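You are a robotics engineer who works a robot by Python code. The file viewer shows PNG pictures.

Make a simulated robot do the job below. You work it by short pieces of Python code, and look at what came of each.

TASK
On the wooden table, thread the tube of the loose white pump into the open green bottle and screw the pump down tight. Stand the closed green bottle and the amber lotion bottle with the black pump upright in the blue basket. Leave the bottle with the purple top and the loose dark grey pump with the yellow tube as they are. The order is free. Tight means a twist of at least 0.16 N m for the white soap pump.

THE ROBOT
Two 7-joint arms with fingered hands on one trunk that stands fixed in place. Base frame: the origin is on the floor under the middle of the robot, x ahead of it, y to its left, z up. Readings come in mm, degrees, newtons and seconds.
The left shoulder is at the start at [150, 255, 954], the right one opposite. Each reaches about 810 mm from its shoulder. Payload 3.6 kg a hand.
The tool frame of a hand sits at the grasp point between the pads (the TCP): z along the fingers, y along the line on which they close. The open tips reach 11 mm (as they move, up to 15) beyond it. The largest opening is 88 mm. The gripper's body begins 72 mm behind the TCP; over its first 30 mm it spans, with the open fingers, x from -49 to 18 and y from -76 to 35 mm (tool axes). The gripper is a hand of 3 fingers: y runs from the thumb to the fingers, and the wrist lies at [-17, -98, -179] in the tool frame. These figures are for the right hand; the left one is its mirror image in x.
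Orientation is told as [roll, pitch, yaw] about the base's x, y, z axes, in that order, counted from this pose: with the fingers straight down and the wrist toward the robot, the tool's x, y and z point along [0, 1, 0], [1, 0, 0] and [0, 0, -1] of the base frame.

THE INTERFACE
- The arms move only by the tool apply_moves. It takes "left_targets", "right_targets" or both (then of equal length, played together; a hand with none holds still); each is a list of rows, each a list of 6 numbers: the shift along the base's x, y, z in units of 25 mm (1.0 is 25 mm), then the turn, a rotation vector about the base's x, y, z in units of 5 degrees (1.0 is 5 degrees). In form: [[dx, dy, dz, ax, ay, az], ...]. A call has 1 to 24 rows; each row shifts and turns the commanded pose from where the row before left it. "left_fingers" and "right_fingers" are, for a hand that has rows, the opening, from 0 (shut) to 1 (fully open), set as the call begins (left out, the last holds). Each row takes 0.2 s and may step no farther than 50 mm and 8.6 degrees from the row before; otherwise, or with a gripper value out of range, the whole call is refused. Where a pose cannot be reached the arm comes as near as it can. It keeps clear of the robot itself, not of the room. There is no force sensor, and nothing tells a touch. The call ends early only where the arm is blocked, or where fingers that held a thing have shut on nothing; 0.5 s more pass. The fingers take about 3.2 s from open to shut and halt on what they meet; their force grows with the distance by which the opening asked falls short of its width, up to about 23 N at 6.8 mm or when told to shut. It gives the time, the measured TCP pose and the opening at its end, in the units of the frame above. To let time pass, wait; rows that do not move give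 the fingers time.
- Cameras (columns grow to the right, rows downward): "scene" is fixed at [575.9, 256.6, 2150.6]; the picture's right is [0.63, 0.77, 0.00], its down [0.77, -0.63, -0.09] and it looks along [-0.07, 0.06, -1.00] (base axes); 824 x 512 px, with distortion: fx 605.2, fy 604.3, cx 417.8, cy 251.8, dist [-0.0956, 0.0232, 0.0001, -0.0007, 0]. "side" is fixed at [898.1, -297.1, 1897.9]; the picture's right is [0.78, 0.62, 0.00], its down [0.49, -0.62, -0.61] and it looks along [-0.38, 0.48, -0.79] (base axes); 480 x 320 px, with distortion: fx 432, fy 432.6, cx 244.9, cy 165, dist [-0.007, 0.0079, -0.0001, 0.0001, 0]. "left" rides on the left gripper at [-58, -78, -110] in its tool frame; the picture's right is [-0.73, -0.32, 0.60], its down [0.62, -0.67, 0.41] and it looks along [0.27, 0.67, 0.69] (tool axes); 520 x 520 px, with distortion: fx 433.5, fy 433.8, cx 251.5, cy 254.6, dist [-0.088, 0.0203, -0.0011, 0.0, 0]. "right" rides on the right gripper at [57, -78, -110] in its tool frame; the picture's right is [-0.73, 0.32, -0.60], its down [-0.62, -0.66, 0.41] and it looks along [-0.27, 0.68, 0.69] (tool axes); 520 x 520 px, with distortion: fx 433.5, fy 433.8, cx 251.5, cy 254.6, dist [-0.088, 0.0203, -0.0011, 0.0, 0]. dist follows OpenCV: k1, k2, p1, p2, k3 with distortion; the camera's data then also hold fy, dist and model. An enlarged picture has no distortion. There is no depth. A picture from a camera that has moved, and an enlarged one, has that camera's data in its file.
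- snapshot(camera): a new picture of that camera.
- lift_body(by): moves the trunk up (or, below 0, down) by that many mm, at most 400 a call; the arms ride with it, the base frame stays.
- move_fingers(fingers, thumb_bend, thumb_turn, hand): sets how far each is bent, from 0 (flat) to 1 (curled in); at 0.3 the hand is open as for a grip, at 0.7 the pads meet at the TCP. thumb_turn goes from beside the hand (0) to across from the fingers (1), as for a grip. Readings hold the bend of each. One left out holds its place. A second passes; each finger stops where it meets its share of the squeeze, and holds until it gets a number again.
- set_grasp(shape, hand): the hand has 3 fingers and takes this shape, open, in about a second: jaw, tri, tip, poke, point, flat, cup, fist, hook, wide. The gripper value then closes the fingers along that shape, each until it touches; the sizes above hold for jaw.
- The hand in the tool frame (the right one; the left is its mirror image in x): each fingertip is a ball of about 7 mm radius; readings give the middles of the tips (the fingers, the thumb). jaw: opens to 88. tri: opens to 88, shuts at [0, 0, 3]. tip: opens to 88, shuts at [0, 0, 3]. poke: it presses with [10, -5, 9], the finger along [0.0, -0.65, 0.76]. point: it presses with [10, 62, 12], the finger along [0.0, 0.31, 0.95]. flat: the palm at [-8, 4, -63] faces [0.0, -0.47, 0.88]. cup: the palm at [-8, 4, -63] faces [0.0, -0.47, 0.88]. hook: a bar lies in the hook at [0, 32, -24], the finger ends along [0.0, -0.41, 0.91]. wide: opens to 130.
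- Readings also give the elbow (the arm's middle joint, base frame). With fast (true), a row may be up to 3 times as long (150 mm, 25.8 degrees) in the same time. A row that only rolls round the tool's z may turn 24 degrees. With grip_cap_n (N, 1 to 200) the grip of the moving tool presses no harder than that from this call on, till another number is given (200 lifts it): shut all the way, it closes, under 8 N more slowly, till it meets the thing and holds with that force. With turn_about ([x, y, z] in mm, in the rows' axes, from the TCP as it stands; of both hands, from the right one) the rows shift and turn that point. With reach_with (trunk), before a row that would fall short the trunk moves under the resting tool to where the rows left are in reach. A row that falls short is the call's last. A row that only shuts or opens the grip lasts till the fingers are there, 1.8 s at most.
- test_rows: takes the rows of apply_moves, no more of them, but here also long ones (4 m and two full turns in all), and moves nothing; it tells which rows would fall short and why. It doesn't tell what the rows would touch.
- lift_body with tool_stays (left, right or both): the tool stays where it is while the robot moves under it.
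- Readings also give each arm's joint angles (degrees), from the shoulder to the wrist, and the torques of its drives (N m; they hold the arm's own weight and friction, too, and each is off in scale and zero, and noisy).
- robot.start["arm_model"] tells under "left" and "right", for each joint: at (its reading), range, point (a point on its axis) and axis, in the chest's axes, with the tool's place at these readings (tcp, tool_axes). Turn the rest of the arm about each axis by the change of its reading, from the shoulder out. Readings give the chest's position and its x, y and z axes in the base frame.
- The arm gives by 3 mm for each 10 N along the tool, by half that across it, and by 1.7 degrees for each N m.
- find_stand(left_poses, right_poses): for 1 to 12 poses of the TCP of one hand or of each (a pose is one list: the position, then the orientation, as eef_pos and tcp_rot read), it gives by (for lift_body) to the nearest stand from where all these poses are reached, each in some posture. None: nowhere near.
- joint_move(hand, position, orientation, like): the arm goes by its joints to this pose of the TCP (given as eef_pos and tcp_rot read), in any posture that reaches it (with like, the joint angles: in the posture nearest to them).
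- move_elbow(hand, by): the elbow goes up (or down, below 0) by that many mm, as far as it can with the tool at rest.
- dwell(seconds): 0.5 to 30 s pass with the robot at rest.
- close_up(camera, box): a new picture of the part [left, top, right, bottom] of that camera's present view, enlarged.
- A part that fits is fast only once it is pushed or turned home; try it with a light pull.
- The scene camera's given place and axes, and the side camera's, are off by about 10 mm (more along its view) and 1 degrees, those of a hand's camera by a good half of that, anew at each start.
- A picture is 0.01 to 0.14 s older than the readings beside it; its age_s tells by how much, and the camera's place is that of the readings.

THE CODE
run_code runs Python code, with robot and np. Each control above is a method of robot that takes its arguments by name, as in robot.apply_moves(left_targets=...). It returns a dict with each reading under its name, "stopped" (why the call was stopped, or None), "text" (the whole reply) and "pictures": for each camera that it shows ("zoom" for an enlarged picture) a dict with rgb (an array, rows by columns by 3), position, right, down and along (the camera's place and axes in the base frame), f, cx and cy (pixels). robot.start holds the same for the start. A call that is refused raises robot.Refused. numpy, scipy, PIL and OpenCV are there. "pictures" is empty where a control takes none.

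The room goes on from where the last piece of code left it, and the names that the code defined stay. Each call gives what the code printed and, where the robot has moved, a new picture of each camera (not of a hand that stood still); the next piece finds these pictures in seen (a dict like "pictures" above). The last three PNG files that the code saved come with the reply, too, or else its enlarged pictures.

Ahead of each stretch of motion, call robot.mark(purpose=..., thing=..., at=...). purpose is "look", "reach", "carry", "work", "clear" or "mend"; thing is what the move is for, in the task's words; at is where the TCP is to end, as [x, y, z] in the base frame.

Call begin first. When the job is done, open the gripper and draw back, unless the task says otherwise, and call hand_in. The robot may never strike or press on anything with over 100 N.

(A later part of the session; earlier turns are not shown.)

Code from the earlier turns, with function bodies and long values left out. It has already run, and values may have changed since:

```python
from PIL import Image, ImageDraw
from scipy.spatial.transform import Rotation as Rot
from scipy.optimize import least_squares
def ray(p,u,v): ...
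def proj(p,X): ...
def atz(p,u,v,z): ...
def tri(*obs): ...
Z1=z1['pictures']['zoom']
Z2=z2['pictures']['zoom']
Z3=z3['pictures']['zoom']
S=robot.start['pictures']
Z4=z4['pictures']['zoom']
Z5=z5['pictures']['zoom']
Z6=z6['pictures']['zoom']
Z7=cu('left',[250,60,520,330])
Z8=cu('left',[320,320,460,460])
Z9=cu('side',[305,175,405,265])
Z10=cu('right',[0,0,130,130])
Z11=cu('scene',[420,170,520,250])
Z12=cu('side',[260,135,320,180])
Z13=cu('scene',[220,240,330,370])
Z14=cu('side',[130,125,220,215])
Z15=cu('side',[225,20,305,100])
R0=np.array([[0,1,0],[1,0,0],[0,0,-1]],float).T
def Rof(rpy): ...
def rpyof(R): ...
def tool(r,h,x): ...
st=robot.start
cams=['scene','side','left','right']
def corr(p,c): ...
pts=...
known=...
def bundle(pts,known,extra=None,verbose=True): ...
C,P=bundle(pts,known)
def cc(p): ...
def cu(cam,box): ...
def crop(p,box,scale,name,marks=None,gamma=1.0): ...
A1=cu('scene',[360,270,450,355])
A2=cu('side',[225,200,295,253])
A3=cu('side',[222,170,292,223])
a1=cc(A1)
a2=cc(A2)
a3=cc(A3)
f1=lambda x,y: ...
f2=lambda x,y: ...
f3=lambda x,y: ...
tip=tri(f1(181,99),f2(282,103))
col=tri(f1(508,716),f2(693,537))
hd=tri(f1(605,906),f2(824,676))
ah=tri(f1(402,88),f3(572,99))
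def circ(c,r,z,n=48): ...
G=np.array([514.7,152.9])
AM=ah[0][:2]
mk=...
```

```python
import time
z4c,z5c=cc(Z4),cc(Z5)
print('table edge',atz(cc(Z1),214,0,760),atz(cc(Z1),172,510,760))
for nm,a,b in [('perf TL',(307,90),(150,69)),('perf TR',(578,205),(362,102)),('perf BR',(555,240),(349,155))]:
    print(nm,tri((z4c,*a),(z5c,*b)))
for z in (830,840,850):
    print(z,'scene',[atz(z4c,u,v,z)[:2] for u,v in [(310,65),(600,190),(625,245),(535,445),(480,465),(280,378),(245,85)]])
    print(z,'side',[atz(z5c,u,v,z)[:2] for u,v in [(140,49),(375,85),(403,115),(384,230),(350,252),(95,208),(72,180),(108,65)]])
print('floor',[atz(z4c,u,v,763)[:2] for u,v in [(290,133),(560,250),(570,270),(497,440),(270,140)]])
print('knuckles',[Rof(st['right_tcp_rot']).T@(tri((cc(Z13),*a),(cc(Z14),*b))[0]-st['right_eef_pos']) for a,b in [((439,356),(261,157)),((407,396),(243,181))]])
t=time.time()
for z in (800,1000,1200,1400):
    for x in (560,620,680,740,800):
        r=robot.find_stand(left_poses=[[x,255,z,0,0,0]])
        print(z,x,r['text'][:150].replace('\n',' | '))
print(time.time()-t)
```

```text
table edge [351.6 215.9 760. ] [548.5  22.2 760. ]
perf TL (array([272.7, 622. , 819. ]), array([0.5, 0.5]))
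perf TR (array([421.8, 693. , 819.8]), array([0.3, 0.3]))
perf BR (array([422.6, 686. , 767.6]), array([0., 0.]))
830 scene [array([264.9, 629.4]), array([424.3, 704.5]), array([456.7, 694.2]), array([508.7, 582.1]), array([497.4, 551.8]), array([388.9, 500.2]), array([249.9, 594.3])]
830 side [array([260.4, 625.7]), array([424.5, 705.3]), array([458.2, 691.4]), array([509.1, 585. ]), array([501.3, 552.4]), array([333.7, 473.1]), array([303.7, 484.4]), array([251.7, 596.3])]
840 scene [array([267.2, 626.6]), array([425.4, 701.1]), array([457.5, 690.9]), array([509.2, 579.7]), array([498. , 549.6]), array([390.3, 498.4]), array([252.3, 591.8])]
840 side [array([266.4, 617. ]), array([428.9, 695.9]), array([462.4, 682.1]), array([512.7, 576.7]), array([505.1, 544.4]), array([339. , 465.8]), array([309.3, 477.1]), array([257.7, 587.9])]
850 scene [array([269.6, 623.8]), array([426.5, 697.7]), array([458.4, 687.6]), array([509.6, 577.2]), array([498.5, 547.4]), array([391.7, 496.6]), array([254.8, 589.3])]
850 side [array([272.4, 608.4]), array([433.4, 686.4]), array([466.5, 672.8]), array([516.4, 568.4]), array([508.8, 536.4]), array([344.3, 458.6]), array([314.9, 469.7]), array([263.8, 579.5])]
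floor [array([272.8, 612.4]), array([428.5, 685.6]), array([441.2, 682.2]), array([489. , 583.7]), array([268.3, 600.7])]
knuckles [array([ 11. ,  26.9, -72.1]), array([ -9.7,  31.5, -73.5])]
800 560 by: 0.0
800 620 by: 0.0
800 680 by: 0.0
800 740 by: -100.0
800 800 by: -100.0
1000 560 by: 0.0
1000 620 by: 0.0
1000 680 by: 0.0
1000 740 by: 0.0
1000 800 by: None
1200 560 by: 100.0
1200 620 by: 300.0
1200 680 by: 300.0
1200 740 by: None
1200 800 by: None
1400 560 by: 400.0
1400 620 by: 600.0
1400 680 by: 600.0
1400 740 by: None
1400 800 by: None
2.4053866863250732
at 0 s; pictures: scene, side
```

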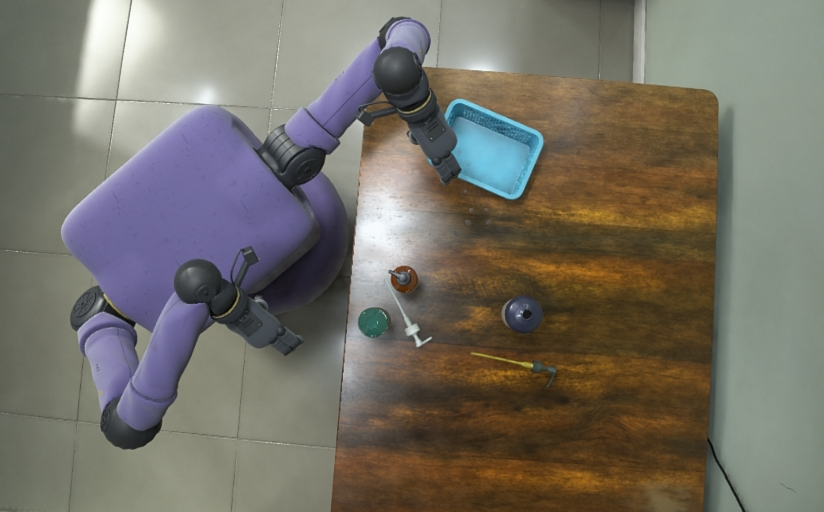

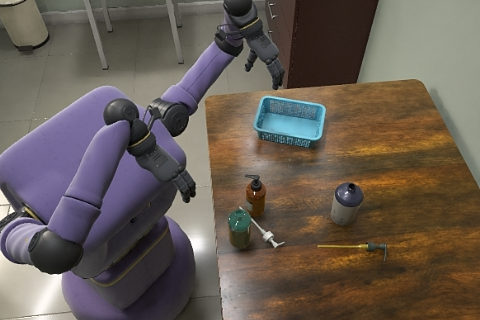

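```python
AM_=st['arm_model']
def rotm(a,t):
    K=np.array([[0,-a[2],a[1]],[a[2],0,-a[0]],[-a[1],a[0],0]]);return np.eye(3)+np.sin(t)*K+(1-np.cos(t))*K@K
MOD={h:dict(at=np.array(m['at']),rng=np.array(m['range']),pt=np.array(m['point']),ax=np.array([np.array(a)/np.linalg.norm(a) for a in m['axis']]),tcp=np.array(m['tcp']),T=np.array(m['tool_axes']).T) for h,m in AM_.items()}
def chest(r): return np.array(r['chest position']),np.array(r['chest axes']).T
CH=chest(st)
def fk(h,q,ch=None):
    ch=ch or CH;m=MOD[h];R=ch[1].copy();t=ch[0].copy();pts=[];axs=[]
    for i in range(7):
        pts.append(R@m['pt'][i]+t);axs.append(R@m['ax'][i])
        Ri=rotm(m['ax'][i],np.radians(q[i]-m['at'][i]))
        t=t+R@(m['pt'][i]-Ri@m['pt'][i]);R=R@Ri
    return R@m['tcp']+t,R@m['T'],np.array(pts),np.array(axs)
for h in MOD:
    p,R,pts_,ax_=fk(h,st[h+'_joint angles']);print(h,p,rpyof(R),pts_[1],pts_[3],pts_[5])
t=time.time()
for z in (1100,1160,1220,1280):
    print(z,[(x,robot.find_stand(left_poses=[[x,238,z,0,0,0]])['by']) for x in range(500,760,20)])
print(time.time()-t)
```

```text
left [ 363.   438.3 1105.1] [ 0.  -0.1  0. ] [149.8 255.1 954.3] [ 143.3  556.1 1041.4] [ 264.8  454.9 1283.8]
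right [ 407.8   37.2 1078. ] [ 0.  -0.2  0. ] [ 149.9 -254.1  954.3] [ 387.6 -240.3 1157.9] [ 309.4   20.3 1256.6]
1100 [(500, 0.0), (520, 0.0), (540, 0.0), (560, 0.0), (580, 0.0), (600, 0.0), (620, 100.0), (640, 100.0), (660, 100.0), (680, 100.0), (700, 100.0), (720, 100.0), (740, None)]
1160 [(500, 0.0), (520, 0.0), (540, 0.0), (560, 100.0), (580, 100.0), (600, 100.0), (620, 200.0), (640, 200.0), (660, 200.0), (680, 200.0), (700, 200.0), (720, None), (740, None)]
1220 [(500, 100.0), (520, 100.0), (540, 100.0), (560, 200.0), (580, 200.0), (600, 300.0), (620, 300.0), (640, 300.0), (660, 300.0), (680, 300.0), (700, None), (720, None), (740, None)]
1280 [(500, 200.0), (520, 200.0), (540, 200.0), (560, 300.0), (580, 300.0), (600, 400.0), (620, 400.0), (640, 400.0), (660, 400.0), (680, 400.0), (700, None), (720, None), (740, None)]
6.135859489440918
at 0 s; pictures: scene, side
```

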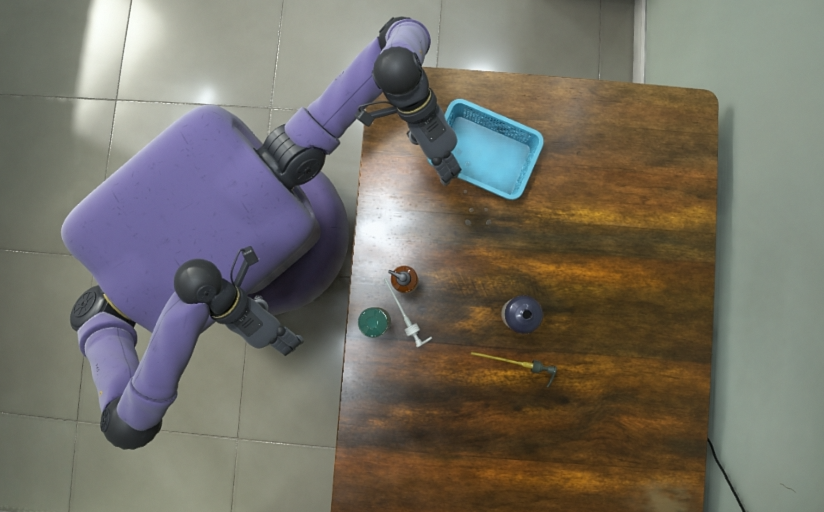

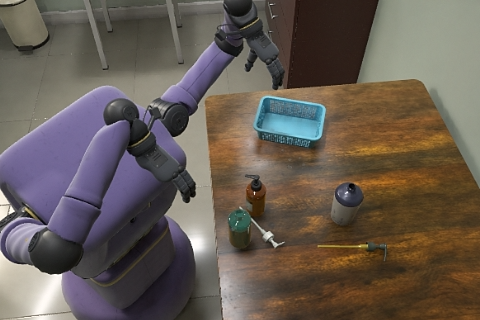

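```python
def Rz(a): return Rot.from_euler('z',a,degrees=True).as_matrix()
def Rdown(yaw): return Rz(yaw)@R0
def rv(Ra,Rb): return np.degrees(Rot.from_matrix(Rb@Ra.T).as_rotvec())
def rows_of(poses):
    return [list(np.concatenate([(np.array(b[0],float)-a[0])/25,rv(a[1],b[1])/5])) for a,b in zip(poses[:-1],poses[1:])]
def pose(r,h): return (np.array(r[h+'_eef_pos'],float),Rof(r[h+'_tcp_rot']))
def ik(h,p,R,q0,ch=None,n=60,w=0.15):
    q=np.array(q0,float);m=MOD[h];lo,hi=m['rng'].T;mid=(lo+hi)/2;half=(hi-lo)/2
    for it in range(n):
        pp,RR,pts,axs=fk(h,q,ch)
        e=np.concatenate([(p-pp)/200,np.radians(rv(RR,R))])
        J=np.vstack([np.cross(axs,pp-pts).T/200,axs.T])
        Ji=J.T@np.linalg.inv(J@J.T+1e-4*np.eye(6))
        g=-((q-mid)/half)**5
        dq=Ji@e+(w if it<n-8 else 0)*(np.eye(7)-Ji@J)@g
        dq*=min(1,.25/max(1e-9,np.abs(dq).max()))
        q=np.clip(q+np.degrees(dq),lo,hi)
    pp,RR,pts,axs=fk(h,q,ch)
    return q,np.linalg.norm(p-pp)+np.linalg.norm(rv(RR,R)),pts
def chest_at(by):
    a=np.radians(max(0,20.06*(1-by/300)));return np.array([393*np.sin(a),1.9,959.7+by]),rotm([0,1,0],a)
for by in (0,100,200):
    ch=chest_at(by);print('by',by)
    for rng in (range(0,181,30),range(-30,-271,-30)):
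        q=st['left_joint angles']
        for yaw in rng:
            q,e,pt=ik('left',np.array([514.5,152.7,897]),Rdown(yaw),q,ch)
            print('  ',yaw,q,round(e,1),'elbow',pt[3])
            if e>3:break
p0=pose(st,'left')
for seq in (range(0,181,15),range(0,-271,-15)):
    r=robot.test_rows(left_targets=rows_of([p0]+[(np.array([514.5,152.7,897]),Rdown(y)) for y in seq]));print(r['text'])
```

```text
by 0
   0 [-23.4 138.7  65.5 130.4  83.8 -71.5  88.6] 0.0 elbow [ 331.4  440.8 1130. ]
   30 [-27.2 147.   70.  125.5  89.1 -90.5 117.4] 7.9 elbow [ 359.1  401.9 1135.9]
   -30 [-21.9 131.2  60.6 128.2  91.5 -52.8  50.4] 0.0 elbow [ 310.   473.1 1112.9]
   -60 [-29.2 127.8  64.8 119.8 114.1 -48.8   1.5] 0.0 elbow [ 318.   485.5 1084.5]
   -90 [-39.5 130.7  73.1 108.  133.6 -60.7 -40. ] 0.0 elbow [ 347.1  473.5 1062.3]
   -120 [-45.5 138.4  77.6  95.9 143.1 -78.6 -70.1] 0.0 elbow [ 381.7  440.9 1054.4]
   -150 [-47.6 147.   78.4  86.2 145.7 -96.2 -95. ] 4.7 elbow [ 408.1  401.  1055.7]
by 100
   0 [-44.2 142.6  57.1 126.6  64.1 -64.5  96.2] 0.0 elbow [ 336.1  425.2 1185.1]
   30 [-51.9 147.   66.6 121.8  70.6 -88.3 121.2] 18.9 elbow [ 361.7  402.6 1162.7]
   -30 [-40.6 136.6  50.7 123.8  71.2 -40.9  59.5] 0.0 elbow [ 312.6  453.  1185. ]
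   -60 [-43.9 134.2  52.  114.5 108.  -32.6  -3.2] 0.0 elbow [ 312.5  462.8 1168.7]
   -90 [-53.9 135.9  62.2 101.5 133.7 -49.4 -52.5] 0.0 elbow [ 334.6  453.6 1138.6]
   -120 [-59.8 143.5  67.8  88.  141.8 -70.7 -82.8] 0.0 elbow [ 364.8  419.  1124.3]
   -150 [ -64.6  147.    73.4   77.5  138.9  -91.3 -105.3] 37.6 elbow [ 378.8  401.7 1107.1]
by 200
   0 [-65.7 147.   52.  114.4  49.1 -57.2 100.7] 6.8 elbow [ 328.   405.9 1225.3]
   -30 [-60.4 145.1  43.4 111.2  53.2 -29.7  70.9] 0.0 elbow [ 315.6  417.3 1244.1]
   -60 [-53.  147.   26.6 101.6  -2.7   9.1 111.4] 46.1 elbow [ 306.2  414.1 1272.6]
left hand would fall short: row 4, 5, 6, 7, 8, 9, 10, 11, 12, 13 (row 4: joint 2 at its end (1 is at the shoulder); short by 1.0 mm and 13.0 degrees; another posture of the arm reaches the last pose; with reach_with the robot looks for a place from which the rows are in reach)
left fingertips at the last pose, as now bent (base frame): [[463.0, 161.0, 896.0], [463.0, 141.0, 896.0], [565.0, 151.0, 898.0]]
left hand would fall short: row 12, 13, 14, 15, 16, 17, 18, 19 (row 12: joint 2 at its end (1 is at the shoulder); short by 2.0 mm and 16.0 degrees; the last pose is in reach with the trunk moved by 50.0 mm; with reach_with the robot looks for a place from which the rows are in reach)
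left fingertips at the last pose, as now bent (base frame): [[524.0, 202.0, 896.0], [504.0, 202.0, 896.0], [514.0, 100.0, 898.0]]
at 0 s; pictures: scene, side
```

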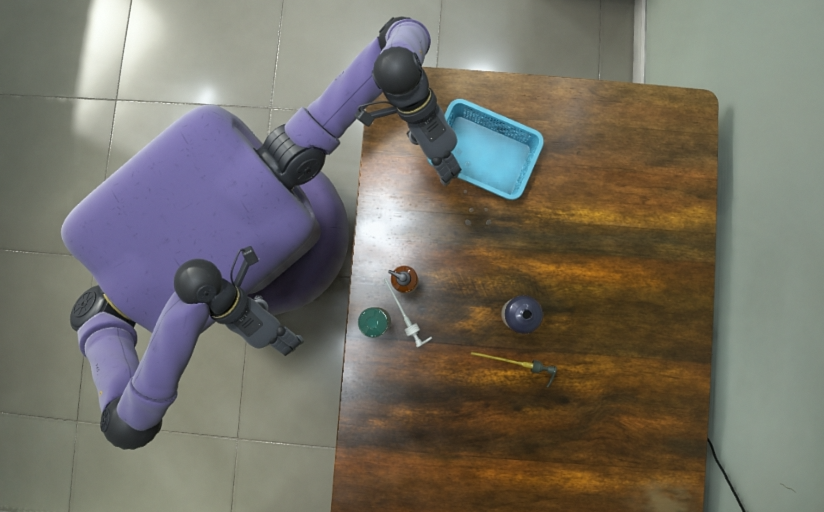

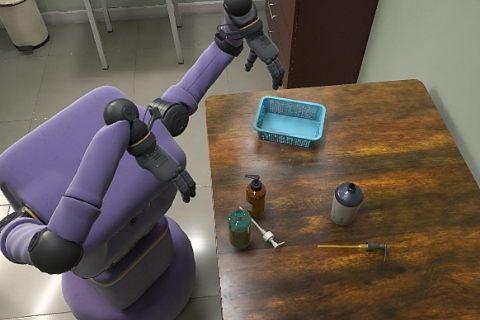

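```python
for rng in (range(0,181,30),range(-30,-271,-30)):
    q=[155,45,-115,130,84,-70,88]
    for yaw in rng:
        q,e,pt=ik('left',np.array([514.5,152.7,897]),Rdown(yaw),q)
        print('  ',yaw,q,round(e,1),'elbow',pt[3])
        if e>3:break
V=lambda *a:np.array(a,float)
def Rside(az,pitch=0,xup=True):
    z=V(np.cos(np.radians(az))*np.cos(np.radians(pitch)),np.sin(np.radians(az))*np.cos(np.radians(pitch)),-np.sin(np.radians(pitch)))
    y=V(np.sin(np.radians(az)),-np.cos(np.radians(az)),0)*(1 if xup else -1)
    return np.stack([np.cross(y,z),y,z],1)
def slerp(a,b,t): return (a[0]+(b[0]-a[0])*t,Rot.from_rotvec(np.radians(rv(a[1],b[1]))*t).as_matrix()@a[1])
def simu(h,wps,q,n=5):
    for a,b in zip(wps[:-1],wps[1:]):
        em=0
        for t in np.linspace(0,1,n+1)[1:]:
            q,e,pt=ik(h,*slerp(a,b,t),q,n=25);em=max(em,e)
        print(b[0],rpyof(b[1]),'q',q,'err',round(em,1),'elbow',pt[3],'wrist',pt[5])
    return q
for az in (-13,20):
    W=[p0,(V(486.6,262.2,990),Rdown(-50)),(V(486.6,262.2,890),Rdown(-50)),(V(486.6,262.2,1000),Rdown(-50)),(V(335,570,1000),Rdown(0)),(V(335,570,893),Rdown(0)),(V(335,570,1000),Rdown(0)),
    (V(580,201,980),Rdown(-103)),(V(580,201,779),Rdown(-103)),(V(580,201,940),Rdown(-103)),(V(514,153,1050),Rside(az)),(V(514,153,900),Rside(az)),(V(514,153,900),Rdown(20))]
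    simu('left',W,st['left_joint angles'])
    print(robot.test_rows(left_targets=rows_of(W))['text'])
pr=pose(st,'right')
for az,pit in ((60,0),(90,0),(90,15),(110,10)):
    R=Rside(az,pit);g=V(514.5,152.7,820)
    W=[pr,(g-R[:,2]*110+V(0,0,30),R),(g,R)]
    simu('right',W,st['right_joint angles'],8)
    print(robot.test_rows(right_targets=rows_of(W))['text'])
```

```text
0 [132.   44.8 -87.5 130.4  76.9 -90.7  85.3] 0.0 elbow [ 373.3  454.2 1046.9]
   30 [ 142.7   33.7  -99.3  125.4   85.  -100.   116.9] 0.0 elbow [ 383.7  404.4 1099.9]
   60 [ 149.7   22.9 -109.3  115.3  100.4 -103.8  141.8] 0.0 elbow [ 384.7  351.3 1138.1]
   90 [ 153.7   14.3 -119.   103.   118.2 -104.7  160.6] 0.0 elbow [ 382.   307.3 1158.1]
   120 [ 159.1    5.2 -134.6   91.5  140.5 -101.3  172. ] 0.9 elbow [ 369.2  262.5 1177.9]
   150 [ 163.2   -4.  -147.    84.   164.   -99.   172. ] 50.1 elbow [ 354.5  217.6 1188.6]
   -30 [122.2  52.4 -77.9 128.2  82.2 -77.3  48.9] 0.0 elbow [ 356.6  484.9 1005.8]
   -60 [112.   52.9 -68.2 119.8  97.5 -73.    9.3] 0.0 elbow [358.9 487.8 973. ]
   -90 [107.1  47.3 -63.4 108.  113.  -80.8 -26.2] 0.0 elbow [380.7 467.  956.3]
   -120 [110.   39.9 -67.7  95.8 125.2 -93.1 -56.1] 0.0 elbow [406.4 434.7 965.8]
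   -150 [ 117.6   32.4  -79.2   86.1  134.1 -105.   -84.5] 0.0 elbow [425.4 397.9 997.3]
   -180 [ 126.    24.9  -92.1   81.5  137.6 -114.7 -113.3] 0.0 elbow [ 433.7  360.2 1035.2]
   -210 [ 137.8   18.  -108.6   83.5  137.  -115.  -146.4] 6.7 elbow [ 423.8  325.4 1089.2]
[486.6 262.2 990. ] [  0.   0. -50.] q [ -2.6 115.1  52.5 115.5 126.7 -66.   -5. ] err 0.0 elbow [ 224.4  528.  1089.2] wrist [ 436.5  347.9 1168.9]
[486.6 262.2 890. ] [  0.   0. -50.] q [-12.7 107.5  49.6 126.6 112.  -56.5  -1.4] err 0.0 elbow [ 227.4  546.1 1041. ] wrist [ 436.5  347.9 1068.9]
[ 486.6  262.2 1000. ] [  0.   0. -50.] q [ -9.8 113.9  62.9 114.1 124.6 -70.3  -2.7] err 0.0 elbow [ 235.3  530.  1078.1] wrist [ 436.5  347.9 1178.9]
[ 335.  570. 1000.] [0. 0. 0.] q [ -22.1   75.2  105.7  105.5   94.6 -115.     1.4] err 5.3 elbow [108.7 564.  920.5] wrist [ 237.1  586.7 1178.9]
[335. 570. 893.] [0. 0. 0.] q [-31.6  58.   97.2 117.3  93.2 -98.   -4.6] err 0.0 elbow [ 37.1 534.9 869.2] wrist [ 237.2  586.7 1071.9]
[ 335.  570. 1000.] [0. 0. 0.] q [ -26.5   74.9  108.9  105.5   95.4 -114.9    1.3] err 0.0 elbow [103.3 563.5 923.2] wrist [ 237.2  586.7 1178.9]
[580. 201. 980.] [   0.    0. -103.] q [-41.6 140.4  81.5  74.7 142.4 -89.  -62.7] err 0.0 elbow [ 379.   431.8 1074.3] wrist [ 618.2  292.5 1158.9]
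[580. 201. 779.] [   0.    0. -103.] q [-54.  135.5  66.3  88.7 138.3 -64.3 -74.6] err 0.0 elbow [ 384.5  455.  1010.3] wrist [618.2 292.5 957.9]
[580. 201. 940.] [   0.    0. -103.] q [-44.1 138.1  79.2  79.8 141.1 -83.9 -64.2] err 0.0 elbow [ 377.8  442.4 1059.6] wrist [ 618.2  292.5 1118.9]
[ 514.  153. 1050.] [  90.    0. -103.] q [-20.9 106.8  66.8 143.9  38.4 -19.1 -11.5] err 0.0 elbow [ 233.7  546.2 1034.5] wrist [ 361.7  288.6 1066.7]
[514. 153. 900.] [  90.    0. -103.] q [-31.  109.5  36.7 144.  -42.7 -30.   39.4] err 55.3 elbow [ 257.8  543.5 1012.3] wrist [384.1 301.6 915.5]
[514. 153. 900.] [ 0.  0. 20.] q [-25.2 145.3  68.6 127.6  87.1 -84.5 108.1] err 115.9 elbow [ 349.5  410.5 1139.1] wrist [ 416.3  135.4 1078.9]
left hand would fall short: row 11, 12 (row 11: joint 4 at its end (1 is at the shoulder); short by 148.0 mm and 0.0 degrees; another posture of the arm reaches the last pose; with reach_with the robot looks for a place from which the rows are in reach)
left fingertips at the last pose, as now bent (base frame): [[565.0, 159.0, 899.0], [558.0, 178.0, 899.0], [465.0, 134.0, 901.0]]
[486.6 262.2 990. ] [  0.   0. -50.] q [ -2.6 115.1  52.5 115.5 126.7 -66.   -5. ] err 0.0 elbow [ 224.4  528.  1089.2] wrist [ 436.5  347.9 1168.9]
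[486.6 262.2 890. ] [  0.   0. -50.] q [-12.7 107.5  49.6 126.6 112.  -56.5  -1.4] err 0.0 elbow [ 227.4  546.1 1041. ] wrist [ 436.5  347.9 1068.9]
[ 486.6  262.2 1000. ] [  0.   0. -50.] q [ -9.8 113.9  62.9 114.1 124.6 -70.3  -2.7] err 0.0 elbow [ 235.3  530.  1078.1] wrist [ 436.5  347.9 1178.9]
[ 335.  570. 1000.] [0. 0. 0.] q [ -22.1   75.2  105.7  105.5   94.6 -115.     1.4] err 5.3 elbow [108.7 564.  920.5] wrist [ 237.1  586.7 1178.9]
[335. 570. 893.] [0. 0. 0.] q [-31.6  58.   97.2 117.3  93.2 -98.   -4.6] err 0.0 elbow [ 37.1 534.9 869.2] wrist [ 237.2  586.7 1071.9]
[ 335.  570. 1000.] [0. 0. 0.] q [ -26.5   74.9  108.9  105.5   95.4 -114.9    1.3] err 0.0 elbow [103.3 563.5 923.2] wrist [ 237.2  586.7 1178.9]
[580. 201. 980.] [   0.    0. -103.] q [-41.6 140.4  81.5  74.7 142.4 -89.  -62.7] err 0.0 elbow [ 379.   431.8 1074.3] wrist [ 618.2  292.5 1158.9]
[580. 201. 779.] [   0.    0. -103.] q [-54.  135.5  66.3  88.7 138.3 -64.3 -74.6] err 0.0 elbow [ 384.5  455.  1010.3] wrist [618.2 292.5 957.9]
[580. 201. 940.] [   0.    0. -103.] q [-44.1 138.1  79.2  79.8 141.1 -83.9 -64.2] err 0.0 elbow [ 377.8  442.4 1059.6] wrist [ 618.2  292.5 1118.9]
[ 514.  153. 1050.] [ 90.   0. -70.] q [-12.5 133.4  66.9 144.   32.8 -73.2  20.5] err 51.8 elbow [ 284.5  463.3 1145.9] wrist [ 338.   184.6 1088.8]
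[514. 153. 900.] [ 90.   0. -70.] q [-45.1 139.3  53.7 144.   -8.1 -96.   24.7] err 106.3 elbow [ 385.1  441.  1045.2] wrist [377.2 182.4 915.4]
[514. 153. 900.] [ 0.  0. 20.] q [-25.6 145.2  69.1 127.6  86.9 -84.9 108. ] err 67.2 elbow [ 350.6  411.1 1137.4] wrist [ 416.3  135.4 1078.9]
left hand would fall short: row 10, 11, 12 (row 10: joint 4 at its end (1 is at the shoulder); short by 21.0 mm and 16.0 degrees; another posture of the arm reaches the last pose; with reach_with the robot looks for a place from which the rows are in reach)
left fingertips at the last pose, as now bent (base frame): [[565.0, 159.0, 899.0], [558.0, 178.0, 899.0], [465.0, 134.0, 901.0]]
[459.5  57.4 850. ] [ 90.   0. -30.] q [ 141.1  -20.2 -134.9  137.2 -163.   111.4   66.5] err 14.4 elbow [ 404.6 -126.8 1085. ] wrist [285.3 -48.6 833.3]
[514.5 152.7 820. ] [ 90.   0. -30.] q [ 131.9  -23.  -133.4  111.5 -164.    97.    56. ] err 19.1 elbow [ 415.9 -112.6 1040.3] wrist [347.4  43.2 806.2]
right hand would fall short: row 1, 2 (row 1: joint 4 at its end (1 is at the shoulder); short by 84.0 mm and 35.0 degrees; another posture of the arm reaches the last pose; with reach_with the robot looks for a place from which the rows are in reach)
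right fingertips at the last pose, as now bent (base frame): [[559.0, 129.0, 831.0], [559.0, 129.0, 811.0], [470.0, 178.0, 821.0]]
[514.5  42.7 850. ] [90.  0.  0.] q [  36.6   14.5  -36.4  128.1 -150.6   40.   -90.8] err 0.0 elbow [ 260.9 -315.4  667.8] wrist [ 416.7 -136.2  833.2]
[514.5 152.7 820. ] [90.  0.  0.] q [  28.9  -10.1  -38.5  112.6 -158.2   38.5 -109.5] err 0.0 elbow [ 220.6 -181.7  657.8] wrist [416.7 -26.2 803.2]
every row is in reach
right fingertips at the last pose, as now bent (base frame): [[564.0, 155.0, 831.0], [564.0, 155.0, 811.0], [462.0, 153.0, 821.0]]
[514.5  46.4 878.5] [75.  0.  0.] q [  69.    29.7  -57.8  132.2 -156.8   52.5  -60.2] err 0.0 elbow [ 374.5 -387.   780.8] wrist [ 416.7 -130.7  908.6]
[514.5 152.7 820. ] [75.  0.  0.] q [  42.5   -3.   -46.7  116.3 -164.    54.9  -93.2] err 16.0 elbow [ 288.2 -216.4  675.6] wrist [416.6 -24.8 850.4]
right hand would fall short: row 2 (row 2: the arm would meet the robot's body; short by 28.0 mm and 0.0 degrees; another posture of the arm reaches the last pose; with reach_with the robot looks for a place from which the rows are in reach)
right fingertips at the last pose, as now bent (base frame): [[564.0, 157.0, 830.0], [564.0, 152.0, 811.0], [462.0, 153.0, 821.0]]
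[551.6  50.9 869.1] [80.  0. 20.] q [  88.3   36.   -76.8  110.2 -101.5   14.  -100.8] err 0.0 elbow [ 402.8 -414.2  861.5] wrist [ 520.9 -150.9  883.6]
[514.5 152.7 820. ] [80.  0. 20.] q [  63.8   13.2  -60.   105.6 -129.5   30.7  -98.6] err 0.0 elbow [ 375.2 -300.7  741.6] wrist [483.8 -49.1 834.5]
every row is in reach
right fingertips at the last pose, as now bent (base frame): [[560.0, 173.0, 831.0], [561.0, 170.0, 811.0], [465.0, 135.0, 821.0]]
at 0 s; pictures: scene, side
```

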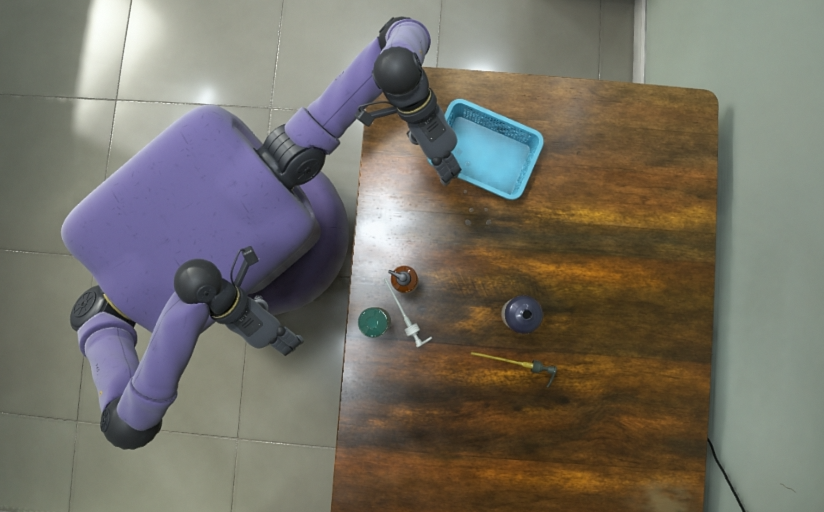

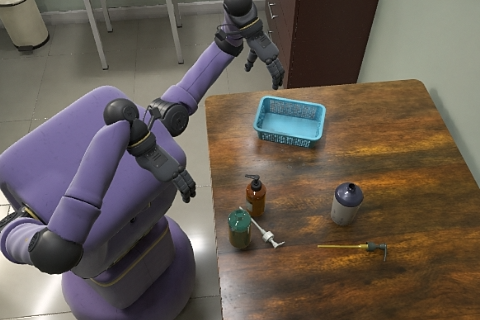

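```python
def dense(wps,blend=40):
    # polyline of poses with rounded corners
    def dist(a,b): return max(np.linalg.norm(b[0]-a[0]),np.linalg.norm(rv(a[1],b[1]))*2,1e-6)
    out=[wps[0]];cur=wps[0]
    for i in range(1,len(wps)):
        w=wps[i]
        if i==len(wps)-1:
            out+=[slerp(cur,w,t) for t in np.linspace(0,1,41)[1:]];break
        bl=blend[i-1] if hasattr(blend,'__len__') else blend
        a=slerp(w,wps[i-1],min(.5 if i>1 else 1,bl/dist(w,wps[i-1])));b=slerp(w,wps[i+1],min(.5 if i<len(wps)-2 else 1,bl/dist(w,wps[i+1])))
        out+=[slerp(cur,a,t) for t in np.linspace(0,1,41)[1:]]
        out+=[slerp(slerp(a,w,t),slerp(w,b,t),t) for t in np.linspace(0,1,21)[1:]];cur=b
    return out
def path(wps,v=40,w=8,blend=40,n=None,ramp=2.0):
    D=dense(wps,blend)
    s=np.concatenate([[0],np.cumsum([max(np.linalg.norm(b[0]-a[0])/v,np.linalg.norm(rv(a[1],b[1]))/w,1e-9) for a,b in zip(D[:-1],D[1:])])])
    N=n or int(np.ceil(s[-1]+ramp))
    tt=np.arange(N)+.5;vel=np.minimum(1,np.minimum(tt,N-tt)/ramp);cs=np.cumsum(vel)/vel.sum()*s[-1]
    out=[D[0]]
    for c in cs:
        i=min(np.searchsorted(s,c),len(s)-1);out.append(slerp(D[i-1],D[i],np.clip((c-s[i-1])/(s[i]-s[i-1]),0,1)))
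    return out
last=st;CMD={h:pose(st,h) for h in('left','right')};LOG=[]
def show(r,hs=('left','right')):
    print('t',r['time_s'],'stopped',r['stopped'],'chest',r['chest position'])
    for h in hs:
        print(' ',h,r[h+'_eef_pos'],r[h+'_tcp_rot'],'w',r[h+'_width'],'| off',np.array(r[h+'_eef_pos'])-CMD[h][0],rv(CMD[h][1],Rof(r[h+'_tcp_rot'])))
        print('     q',r[h+'_joint angles'],'tau',r[h+'_joint torques'],'tips',r[h+'_fingertips'])
def run(left=None,right=None,lf=None,rf=None,quiet=False,**kw):
    global last,CH
    Ps={h:p for h,p in(('left',left),('right',right)) if p is not None}
    N=max(len(p) for p in Ps.values())
    Ps={h:list(p)+[p[-1]]*(N-len(p)) for h,p in Ps.items()}
    for i in range(0,N-1,24):
        a=dict(kw)
        for h,p in Ps.items(): a[h+'_targets']=[[float(x) for x in r] for r in rows_of(p[i:i+25])]
        if lf is not None and i==0: a['left_fingers']=lf
        if rf is not None and i==0: a['right_fingers']=rf
        r=robot.apply_moves(**a);last=r;CH=chest(r);LOG.append(r)
        for c,p in r['pictures'].items(): p['cam']=c
        for h,p in Ps.items(): CMD[h]=p[min(i+24,N-1)]
        if not quiet or r['stopped']: show(r,Ps)
        if r['stopped']: print(r['text']);break
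    return r
def test(left=None,right=None):
    a={h+'_targets':[[float(x) for x in r] for r in rows_of(p)] for h,p in(('left',left),('right',right)) if p is not None}
    print(robot.test_rows(**a)['text'])
def hold(h,n=1): return [CMD[h]]*(n+1)
print('basket drop',tri((z4c,283,276),(z5c,157,205)))
AM=V(486.6,262.2)
tgt=(V(*AM,972),Rdown(-55))
Pth=path([CMD['left'],(V(475,280,1015),Rdown(-50)),tgt],blend=60)
print(len(Pth));test(left=Pth)
robot.mark(purpose='reach',thing='amber lotion bottle with the black pump',at=[486.6,262.2,894])
r=run(left=Pth,lf=0.72)
print(r['text'])
```

```text
basket drop (array([334.9, 552.7, 764.7]), array([0.5, 0.5]))
11
every row is in reach
left fingertips at the last pose, as now bent (base frame): [[507.0, 213.0, 971.0], [523.0, 224.0, 971.0], [456.0, 302.0, 973.0]]
t 3.0 stopped None chest [135.2, 1.6, 959.7]
  left [487.6, 261.6, 973.4] [0.0, 0.0, -55.0] w 62.9 | off [ 1.  -0.6  1.4] [0. 0. 0.]
     q [0.4, 115.7, 46.5, 116.5, 130.5, -63.1, -12.4] tau [6.22, 5.63, 5.19, -2.21, 0.06, 0.23, 0.31] tips [[-9.6, 39.4, 4.2], [9.8, 38.8, 3.5], [-1.2, -39.0, 2.6]]
time_s: 3.0
left_eef_pos: [487.6, 261.6, 973.4]
left_tcp_rot: [0.0, 0.0, -55.0]
left_width: 62.9
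left_shape: jaw
left_bend: [0.41, 0.42, 0.99]
left_fingertips: [[-9.6, 39.4, 4.2], [9.8, 38.8, 3.5], [-1.2, -39.0, 2.6]]
left_joint angles: [0.4, 115.7, 46.5, 116.5, 130.5, -63.1, -12.4]
left_joint torques: [6.22, 5.63, 5.19, -2.21, 0.06, 0.23, 0.31]
left_elbow: [219.6, 528.4, 1090.8]
right_eef_pos: [411.6, 37.7, 1074.8]
right_tcp_rot: [0.0, 0.1, 0.1]
right_width: 87.8
right_shape: jaw
right_bend: [0.3, 0.3, 0.97]
right_fingertips: [[10.2, 51.1, 3.4], [-10.3, 51.6, 3.5], [-0.5, -51.5, 1.3]]
right_joint angles: [148.2, 2.2, -64.2, 97.9, -84.9, 115.4, -83.0]
right_joint torques: [8.88, 3.29, 4.47, -3.1, -0.42, -0.03, 0.08]
right_elbow: [385.9, -241.4, 1156.7]
left joints allow a turn about the tool's z of: [120.0, -140.0]
trunk travel left (down, up): [-102.0, 655.0]
chest position: [135.2, 1.6, 959.7]
chest axes: [[0.9392, -0.0005, -0.3433], [0.0001, 1.0, -0.0012], [0.3433, 0.0011, 0.9392]]
at 3 s; pictures: scene, left, side
```

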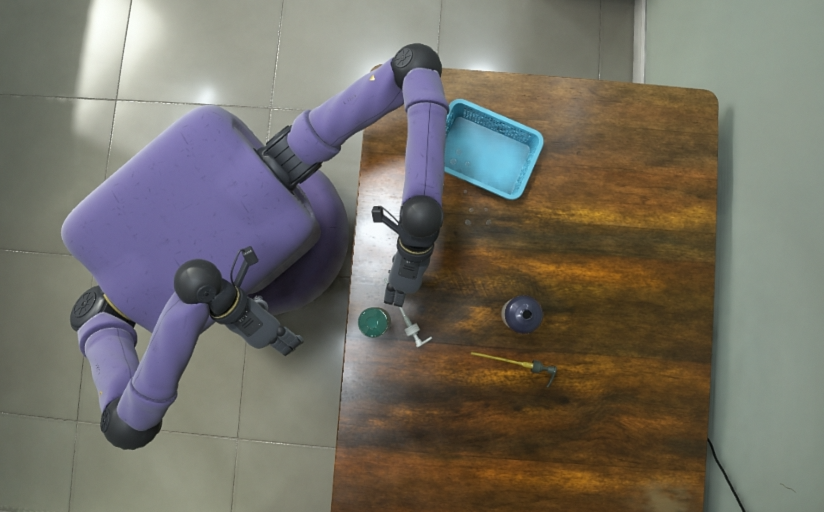

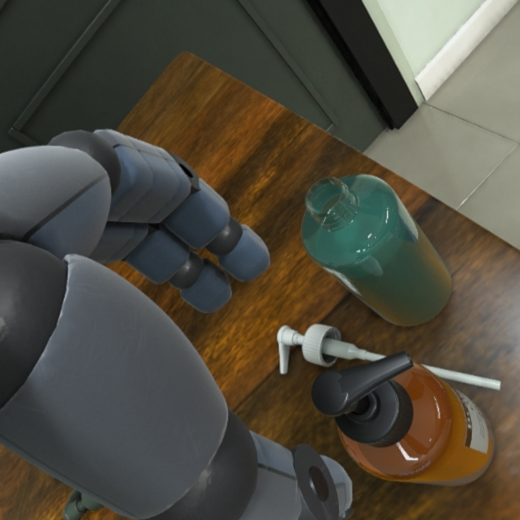

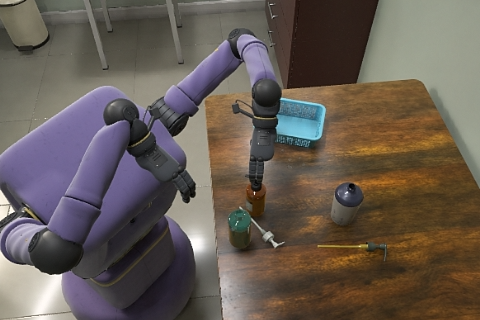

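```python
r1=last
B1=cu('left',[265,290,520,500]);B2=cu('left',[290,160,460,330]);B3=cu('side',[225,130,300,200])
mk=np.vstack([circ(G,32,763),circ(G,32,872),circ(G,12,901.7,24),circ(G,12,886,24),circ(AM,28,763),circ(AM,28,865),circ(AM,15.5,896.5,24),circ(AM,15.5,879,24),[P['spout'],P['tubetip'],P['ambtip'],ah[0],col[0],hd[0]]])
crop(B1,(0,0,520,520),2,'a1.png',proj(cc(B1),mk),.8);crop(B2,(0,0,520,520),2,'a2.png',proj(cc(B2),mk),.8)
crop(B3,(0,0,480,320),2.4,'a3.png',proj(cc(B3),[tool(last,'left',f) for f in last['left_fingertips']]),.6)
```

```text
at 3 s; pictures: a1.png, a2.png, a3.png
```

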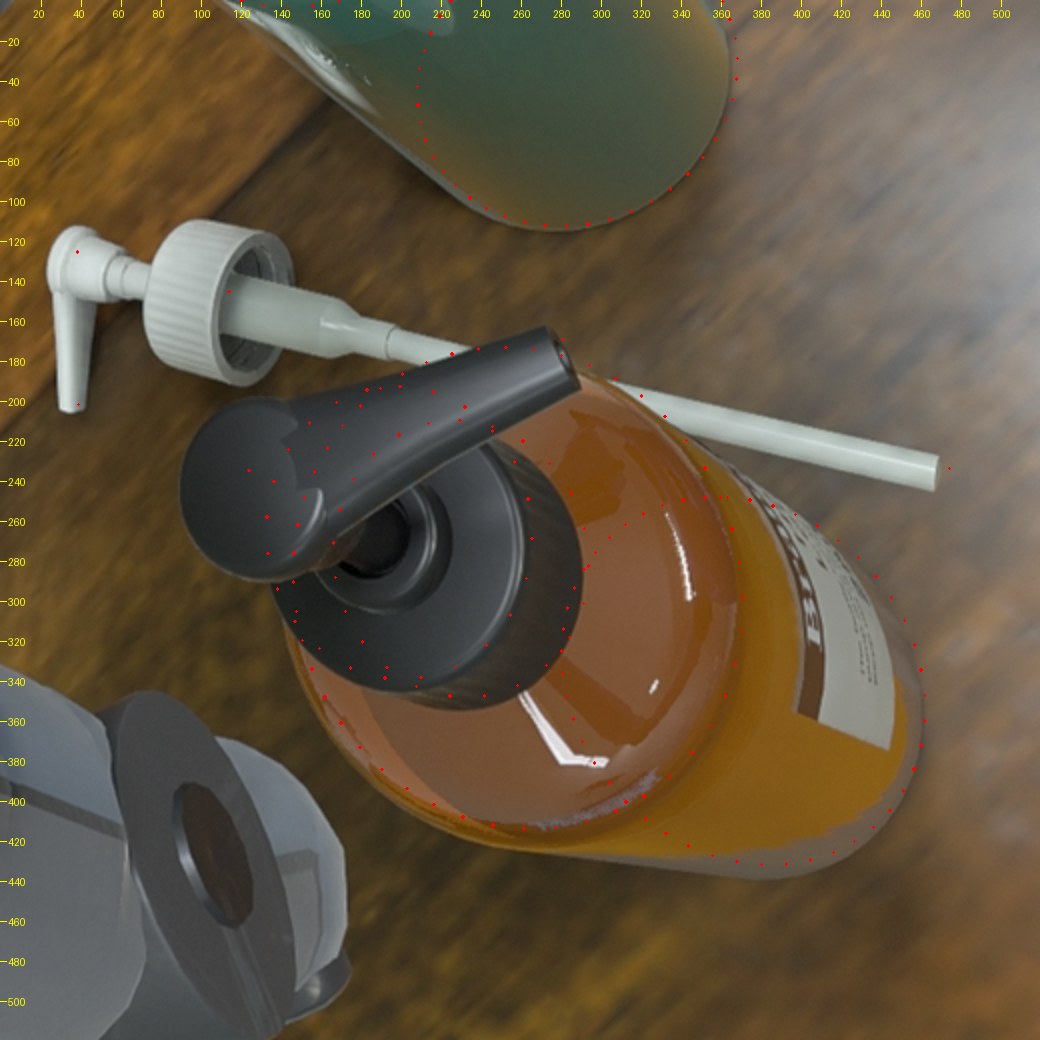

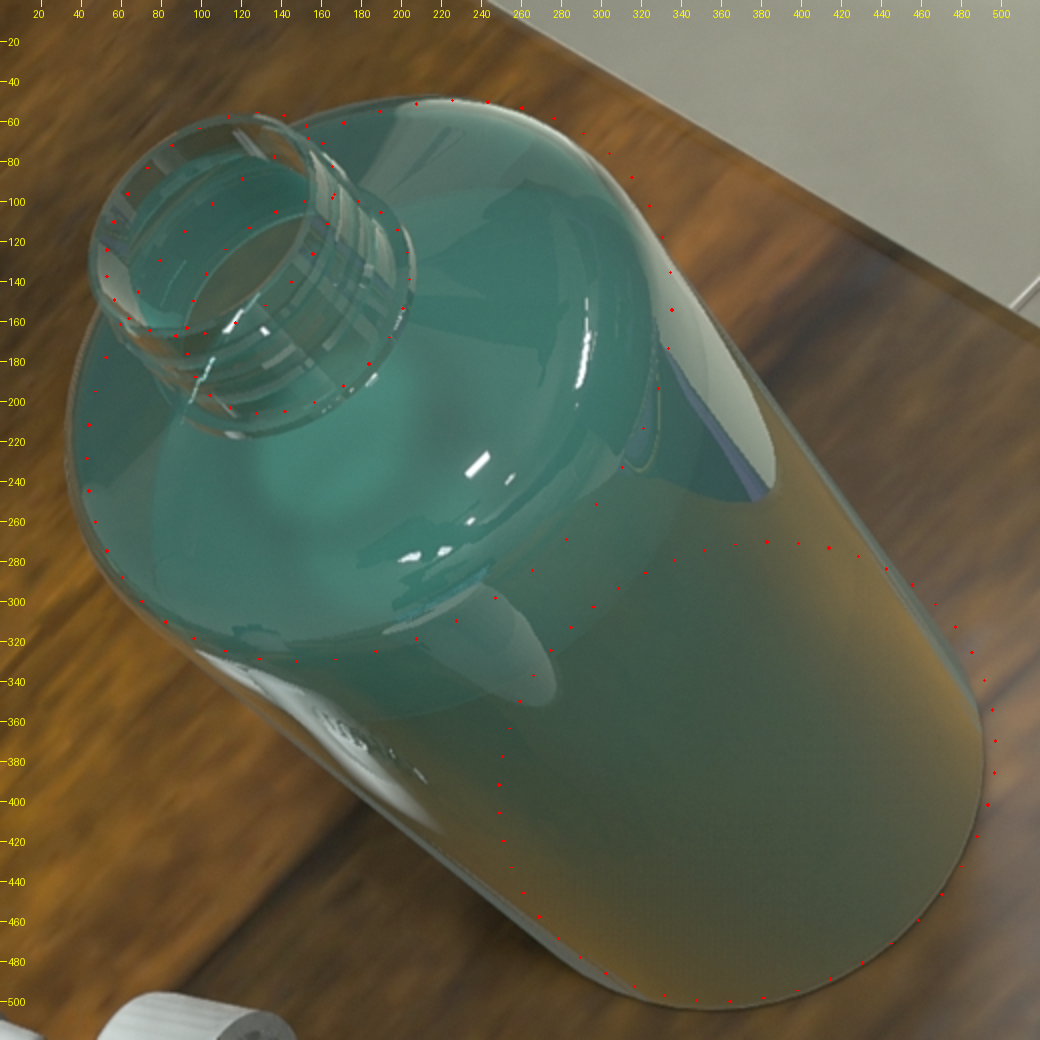

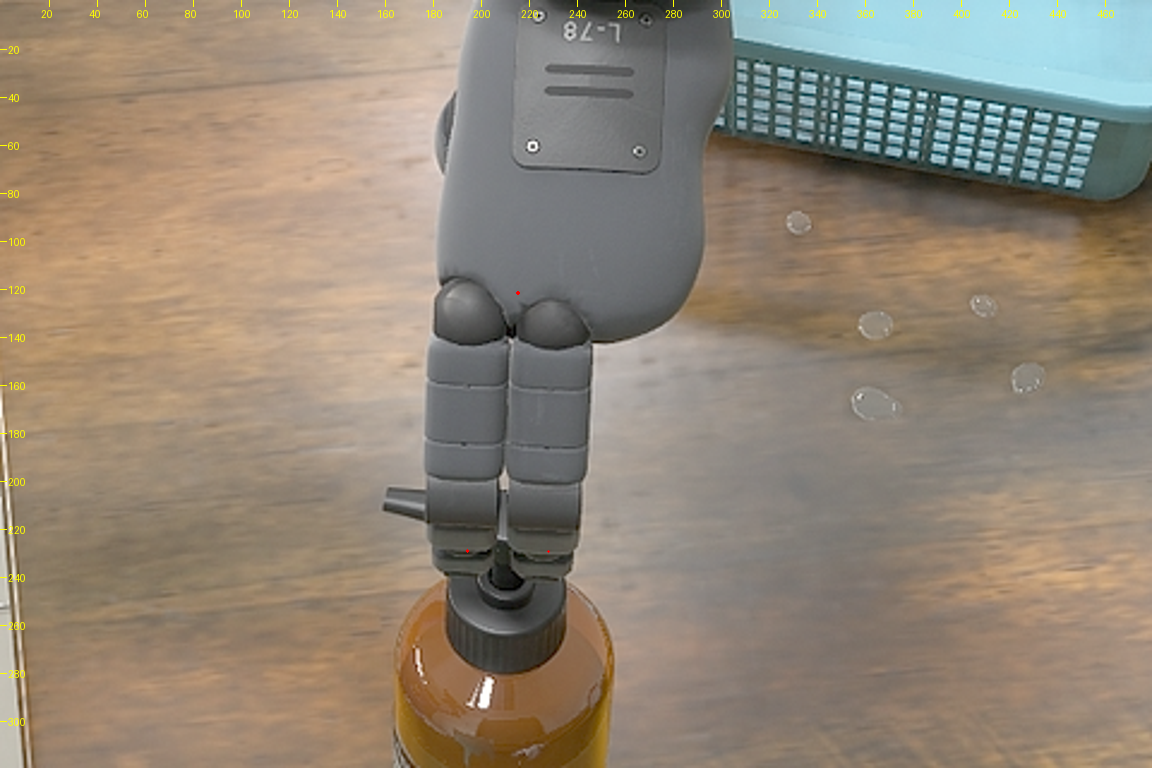

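```python
h2=lambda p,x,y,s=2:(p,x/s-.5,y/s-.5)
pts['spout'].append(h2(B1,72,409));pts['tubetip']=[(A1,200+181/2-.5,99/2-.5),h2(A2,282,103,2.4),h2(B1,937,474)]
pts['ambtip'].append(h2(B1,563,358));pts['mouth'].append(h2(B2,205,227))
pts['joint']=[(A1,200+410/2-.5,527/2-.5),h2(A2,567,402,2.4),h2(B1,392,343)]
pts['ambcol']=[(A1,200+407/2-.5,99/2-.5),h2(A3,564,198,2.4),h2(B1,392,553)]
known2=known+[(tool(r1,'left',r1['left_fingertips'][0]),r1['pictures']['left'],245,256),(tool(r1,'left',r1['left_fingertips'][1]),r1['pictures']['left'],208,290),
 (tool(st,'right',st['right_fingertips'][0]),S['right'],290,226),(tool(st,'right',st['right_fingertips'][1]),S['right'],323,254)]
def extra(C,P):
    b=Rof(st['left_tcp_rot']).T@(P['sL1']-st['left_eef_pos'])
    q=corr(B3,C['side']);X=tool(r1,'left',b)
    return list((proj(q,X)-[532/2.4-.5,146/2.4-.5])*np.linalg.norm(X-q['position'])/q['f']/.8)
C,P=bundle(pts,known2,extra)
a1=cc(A1);a2=cc(A2);a3=cc(A3)
col=tri(f1(508,716),f2(693,537),h2(cc(B1),220,303));print('collar',col)
print(np.mean([atz(*f1(x,y),col[0][2]) for x,y in [(416,714),(561,637),(602,717),(459,794)]],0))
hd=tri(f1(605,906),f2(824,676));print('head',hd)
print('basket drop',tri((cc(Z4),283,276),(cc(Z5),157,205)))
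G=P['mouth'][:2];AM=P['ambcol'][:2];TZ=P['d1'][2]
mk=np.vstack([circ(G,32,TZ+3),circ(G,32,TZ+112),circ(G,12,P['mouth'][2],24),circ(G,13.5,P['mouth'][2]-16,24),circ(AM,28,TZ+3),circ(AM,28,TZ+105),circ(AM,15.5,P['ambcol'][2],24),circ(AM,15.5,P['ambcol'][2]-19,24)])
crop(B1,(0,0,520,520),2,'a1.png',proj(cc(B1),mk),.8);crop(B2,(0,0,520,520),2,'a2.png',proj(cc(B2),mk),.8)
```

```text
Traceback (most recent call last):
  File "code15", line 7, in <module>
    known2=known+[(tool(r1,'left',r1['left_fingertips'][0]),r1['pictures']['left'],245,256),(tool(r1,'left',r1['left_fingertips'][1]),r1['pictures']['left'],208,290),
                                                            ~~~~~~~~~~~~~~^^^^^^^^
KeyError: 'left'
at 3 s; pictures: none, as the robot has not moved
```

```python
def snap(cam):
    r=robot.snapshot(camera=cam);p=list(r['pictures'].values())[0];p['cam']=cam;return p
L1=snap('left')
known2=known+[(tool(r1,'left',r1['left_fingertips'][0]),L1,245,256),(tool(r1,'left',r1['left_fingertips'][1]),L1,208,290),
 (tool(st,'right',st['right_fingertips'][0]),S['right'],290,226),(tool(st,'right',st['right_fingertips'][1]),S['right'],323,254)]
def extra(C,P):
    b=Rof(st['left_tcp_rot']).T@(P['sL1']-st['left_eef_pos'])
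    q=corr(B3,C['side']);X=tool(r1,'left',b)
    return list((proj(q,X)-[532/2.4-.5,146/2.4-.5])*np.linalg.norm(X-q['position'])/q['f']/.8)
C,P=bundle(pts,known2,extra)
a1=cc(A1);a2=cc(A2);a3=cc(A3)
col=tri(f1(508,716),f2(693,537),h2(cc(B1),220,303));print('collar',col)
print(np.mean([atz(*f1(x,y),col[0][2]) for x,y in [(416,714),(561,637),(602,717),(459,794)]],0))
hd=tri(f1(605,906),f2(824,676));print('head',hd)
print('basket drop',tri((cc(Z4),283,276),(cc(Z5),157,205)))
G=P['mouth'][:2];AM=P['ambcol'][:2];TZ=P['d1'][2]
mk=np.vstack([circ(G,32,TZ+3),circ(G,32,TZ+112),circ(G,12,P['mouth'][2],24),circ(G,13.5,P['mouth'][2]-16,24),circ(AM,28,TZ+3),circ(AM,28,TZ+105),circ(AM,15.5,P['ambcol'][2],24),circ(AM,15.5,P['ambcol'][2]-19,24)])
crop(B1,(0,0,520,520),2,'a1.png',proj(cc(B1),mk),.8);crop(B2,(0,0,520,520),2,'a2.png',proj(cc(B2),mk),.8)
```

```text
cost 42.376696103421345 81 max 2.240212226683715
scene [0.25, -0.91, 1.19, -1.3, -8.79, 1.69]
side [-0.26, -0.18, 0.01, -1.55, 3.22, -2.05]
left [0.41, -0.4, 0.02, -1.18, -1.96, 12.32]
right [0.01, -0.34, -0.13, -6.62, 2.02, -1.89]
mouth [515.3 152.8 902.4] [1.  0.8 1.5] [1.  0.6 0.4 0.3]
spout [622.7 222.9 765.8] [1.4 0.9 2.1] [0.6 0.4 0.6 0.2 0.2]
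tubetip [452.  229.2 777.8] [0.9 0.8 2.4] [0.3 0.4 0.6]
ambtip [458.5 248.4 923.9] [0.9 0.8 1.7] [0.3 0.5 0.3]
pmouth [706.9 403.7 921.2] [1.6 1.2 1.8] [0.5 0.4 0.2]
ytip [707.4 268.4 773.4] [1.7 1.1 2.2] [0.2 0.3 0.3 0.4]
yspout [878.7 350.6 766.6] [2.3 1.4 2.5] [0.6 0.3 0.2 0.5]
d1 [417.9 502.  761.4] [1.  1.2 2.4] [0.1 0.2 0.1]
d2 [459.7 484.1 761.4] [1.1 1.2 2.4] [0.1 0.1 0.1]
d3 [481.  510.8 761.4] [1.1 1.3 2.4] [0.  0.1 0.1]
d4 [476.9 459.4 761.4] [1.1 1.1 2.4] [0.1 0.1 0.1]
d5 [507.3 495.9 761.4] [1.2 1.3 2.4] [0.2 0.1 0.1]
sR1 [ 410.5   36.4 1173.9] [1.  0.9 1.7] [0.1 0.1]
sR2 [ 411.4   11.8 1174.9] [1.2 1.  2.1] [0.1 0.1]
sL1 [ 365.3  441.8 1200.5] [1.  0.8 1.5] [0.2 0.2]
joint [541.8 210.  778.1] [1.2 0.9 2.2] [0.3 0.4 0.6]
ambcol [486.8 262.5 895.1] [1.  0.8 1.8] [0.7 0.4 0.7]
collar (array([580.3, 201.5, 777.9]), array([0.3, 0.7, 0.8]))
[580.6 201.5 777.9]
head (array([618.9, 192.1, 779.6]), array([0.3, 0.3]))
basket drop (array([336.5, 551.2, 765.8]), array([0.5, 0.5]))
at 3 s; pictures: a1.png, a2.png
```

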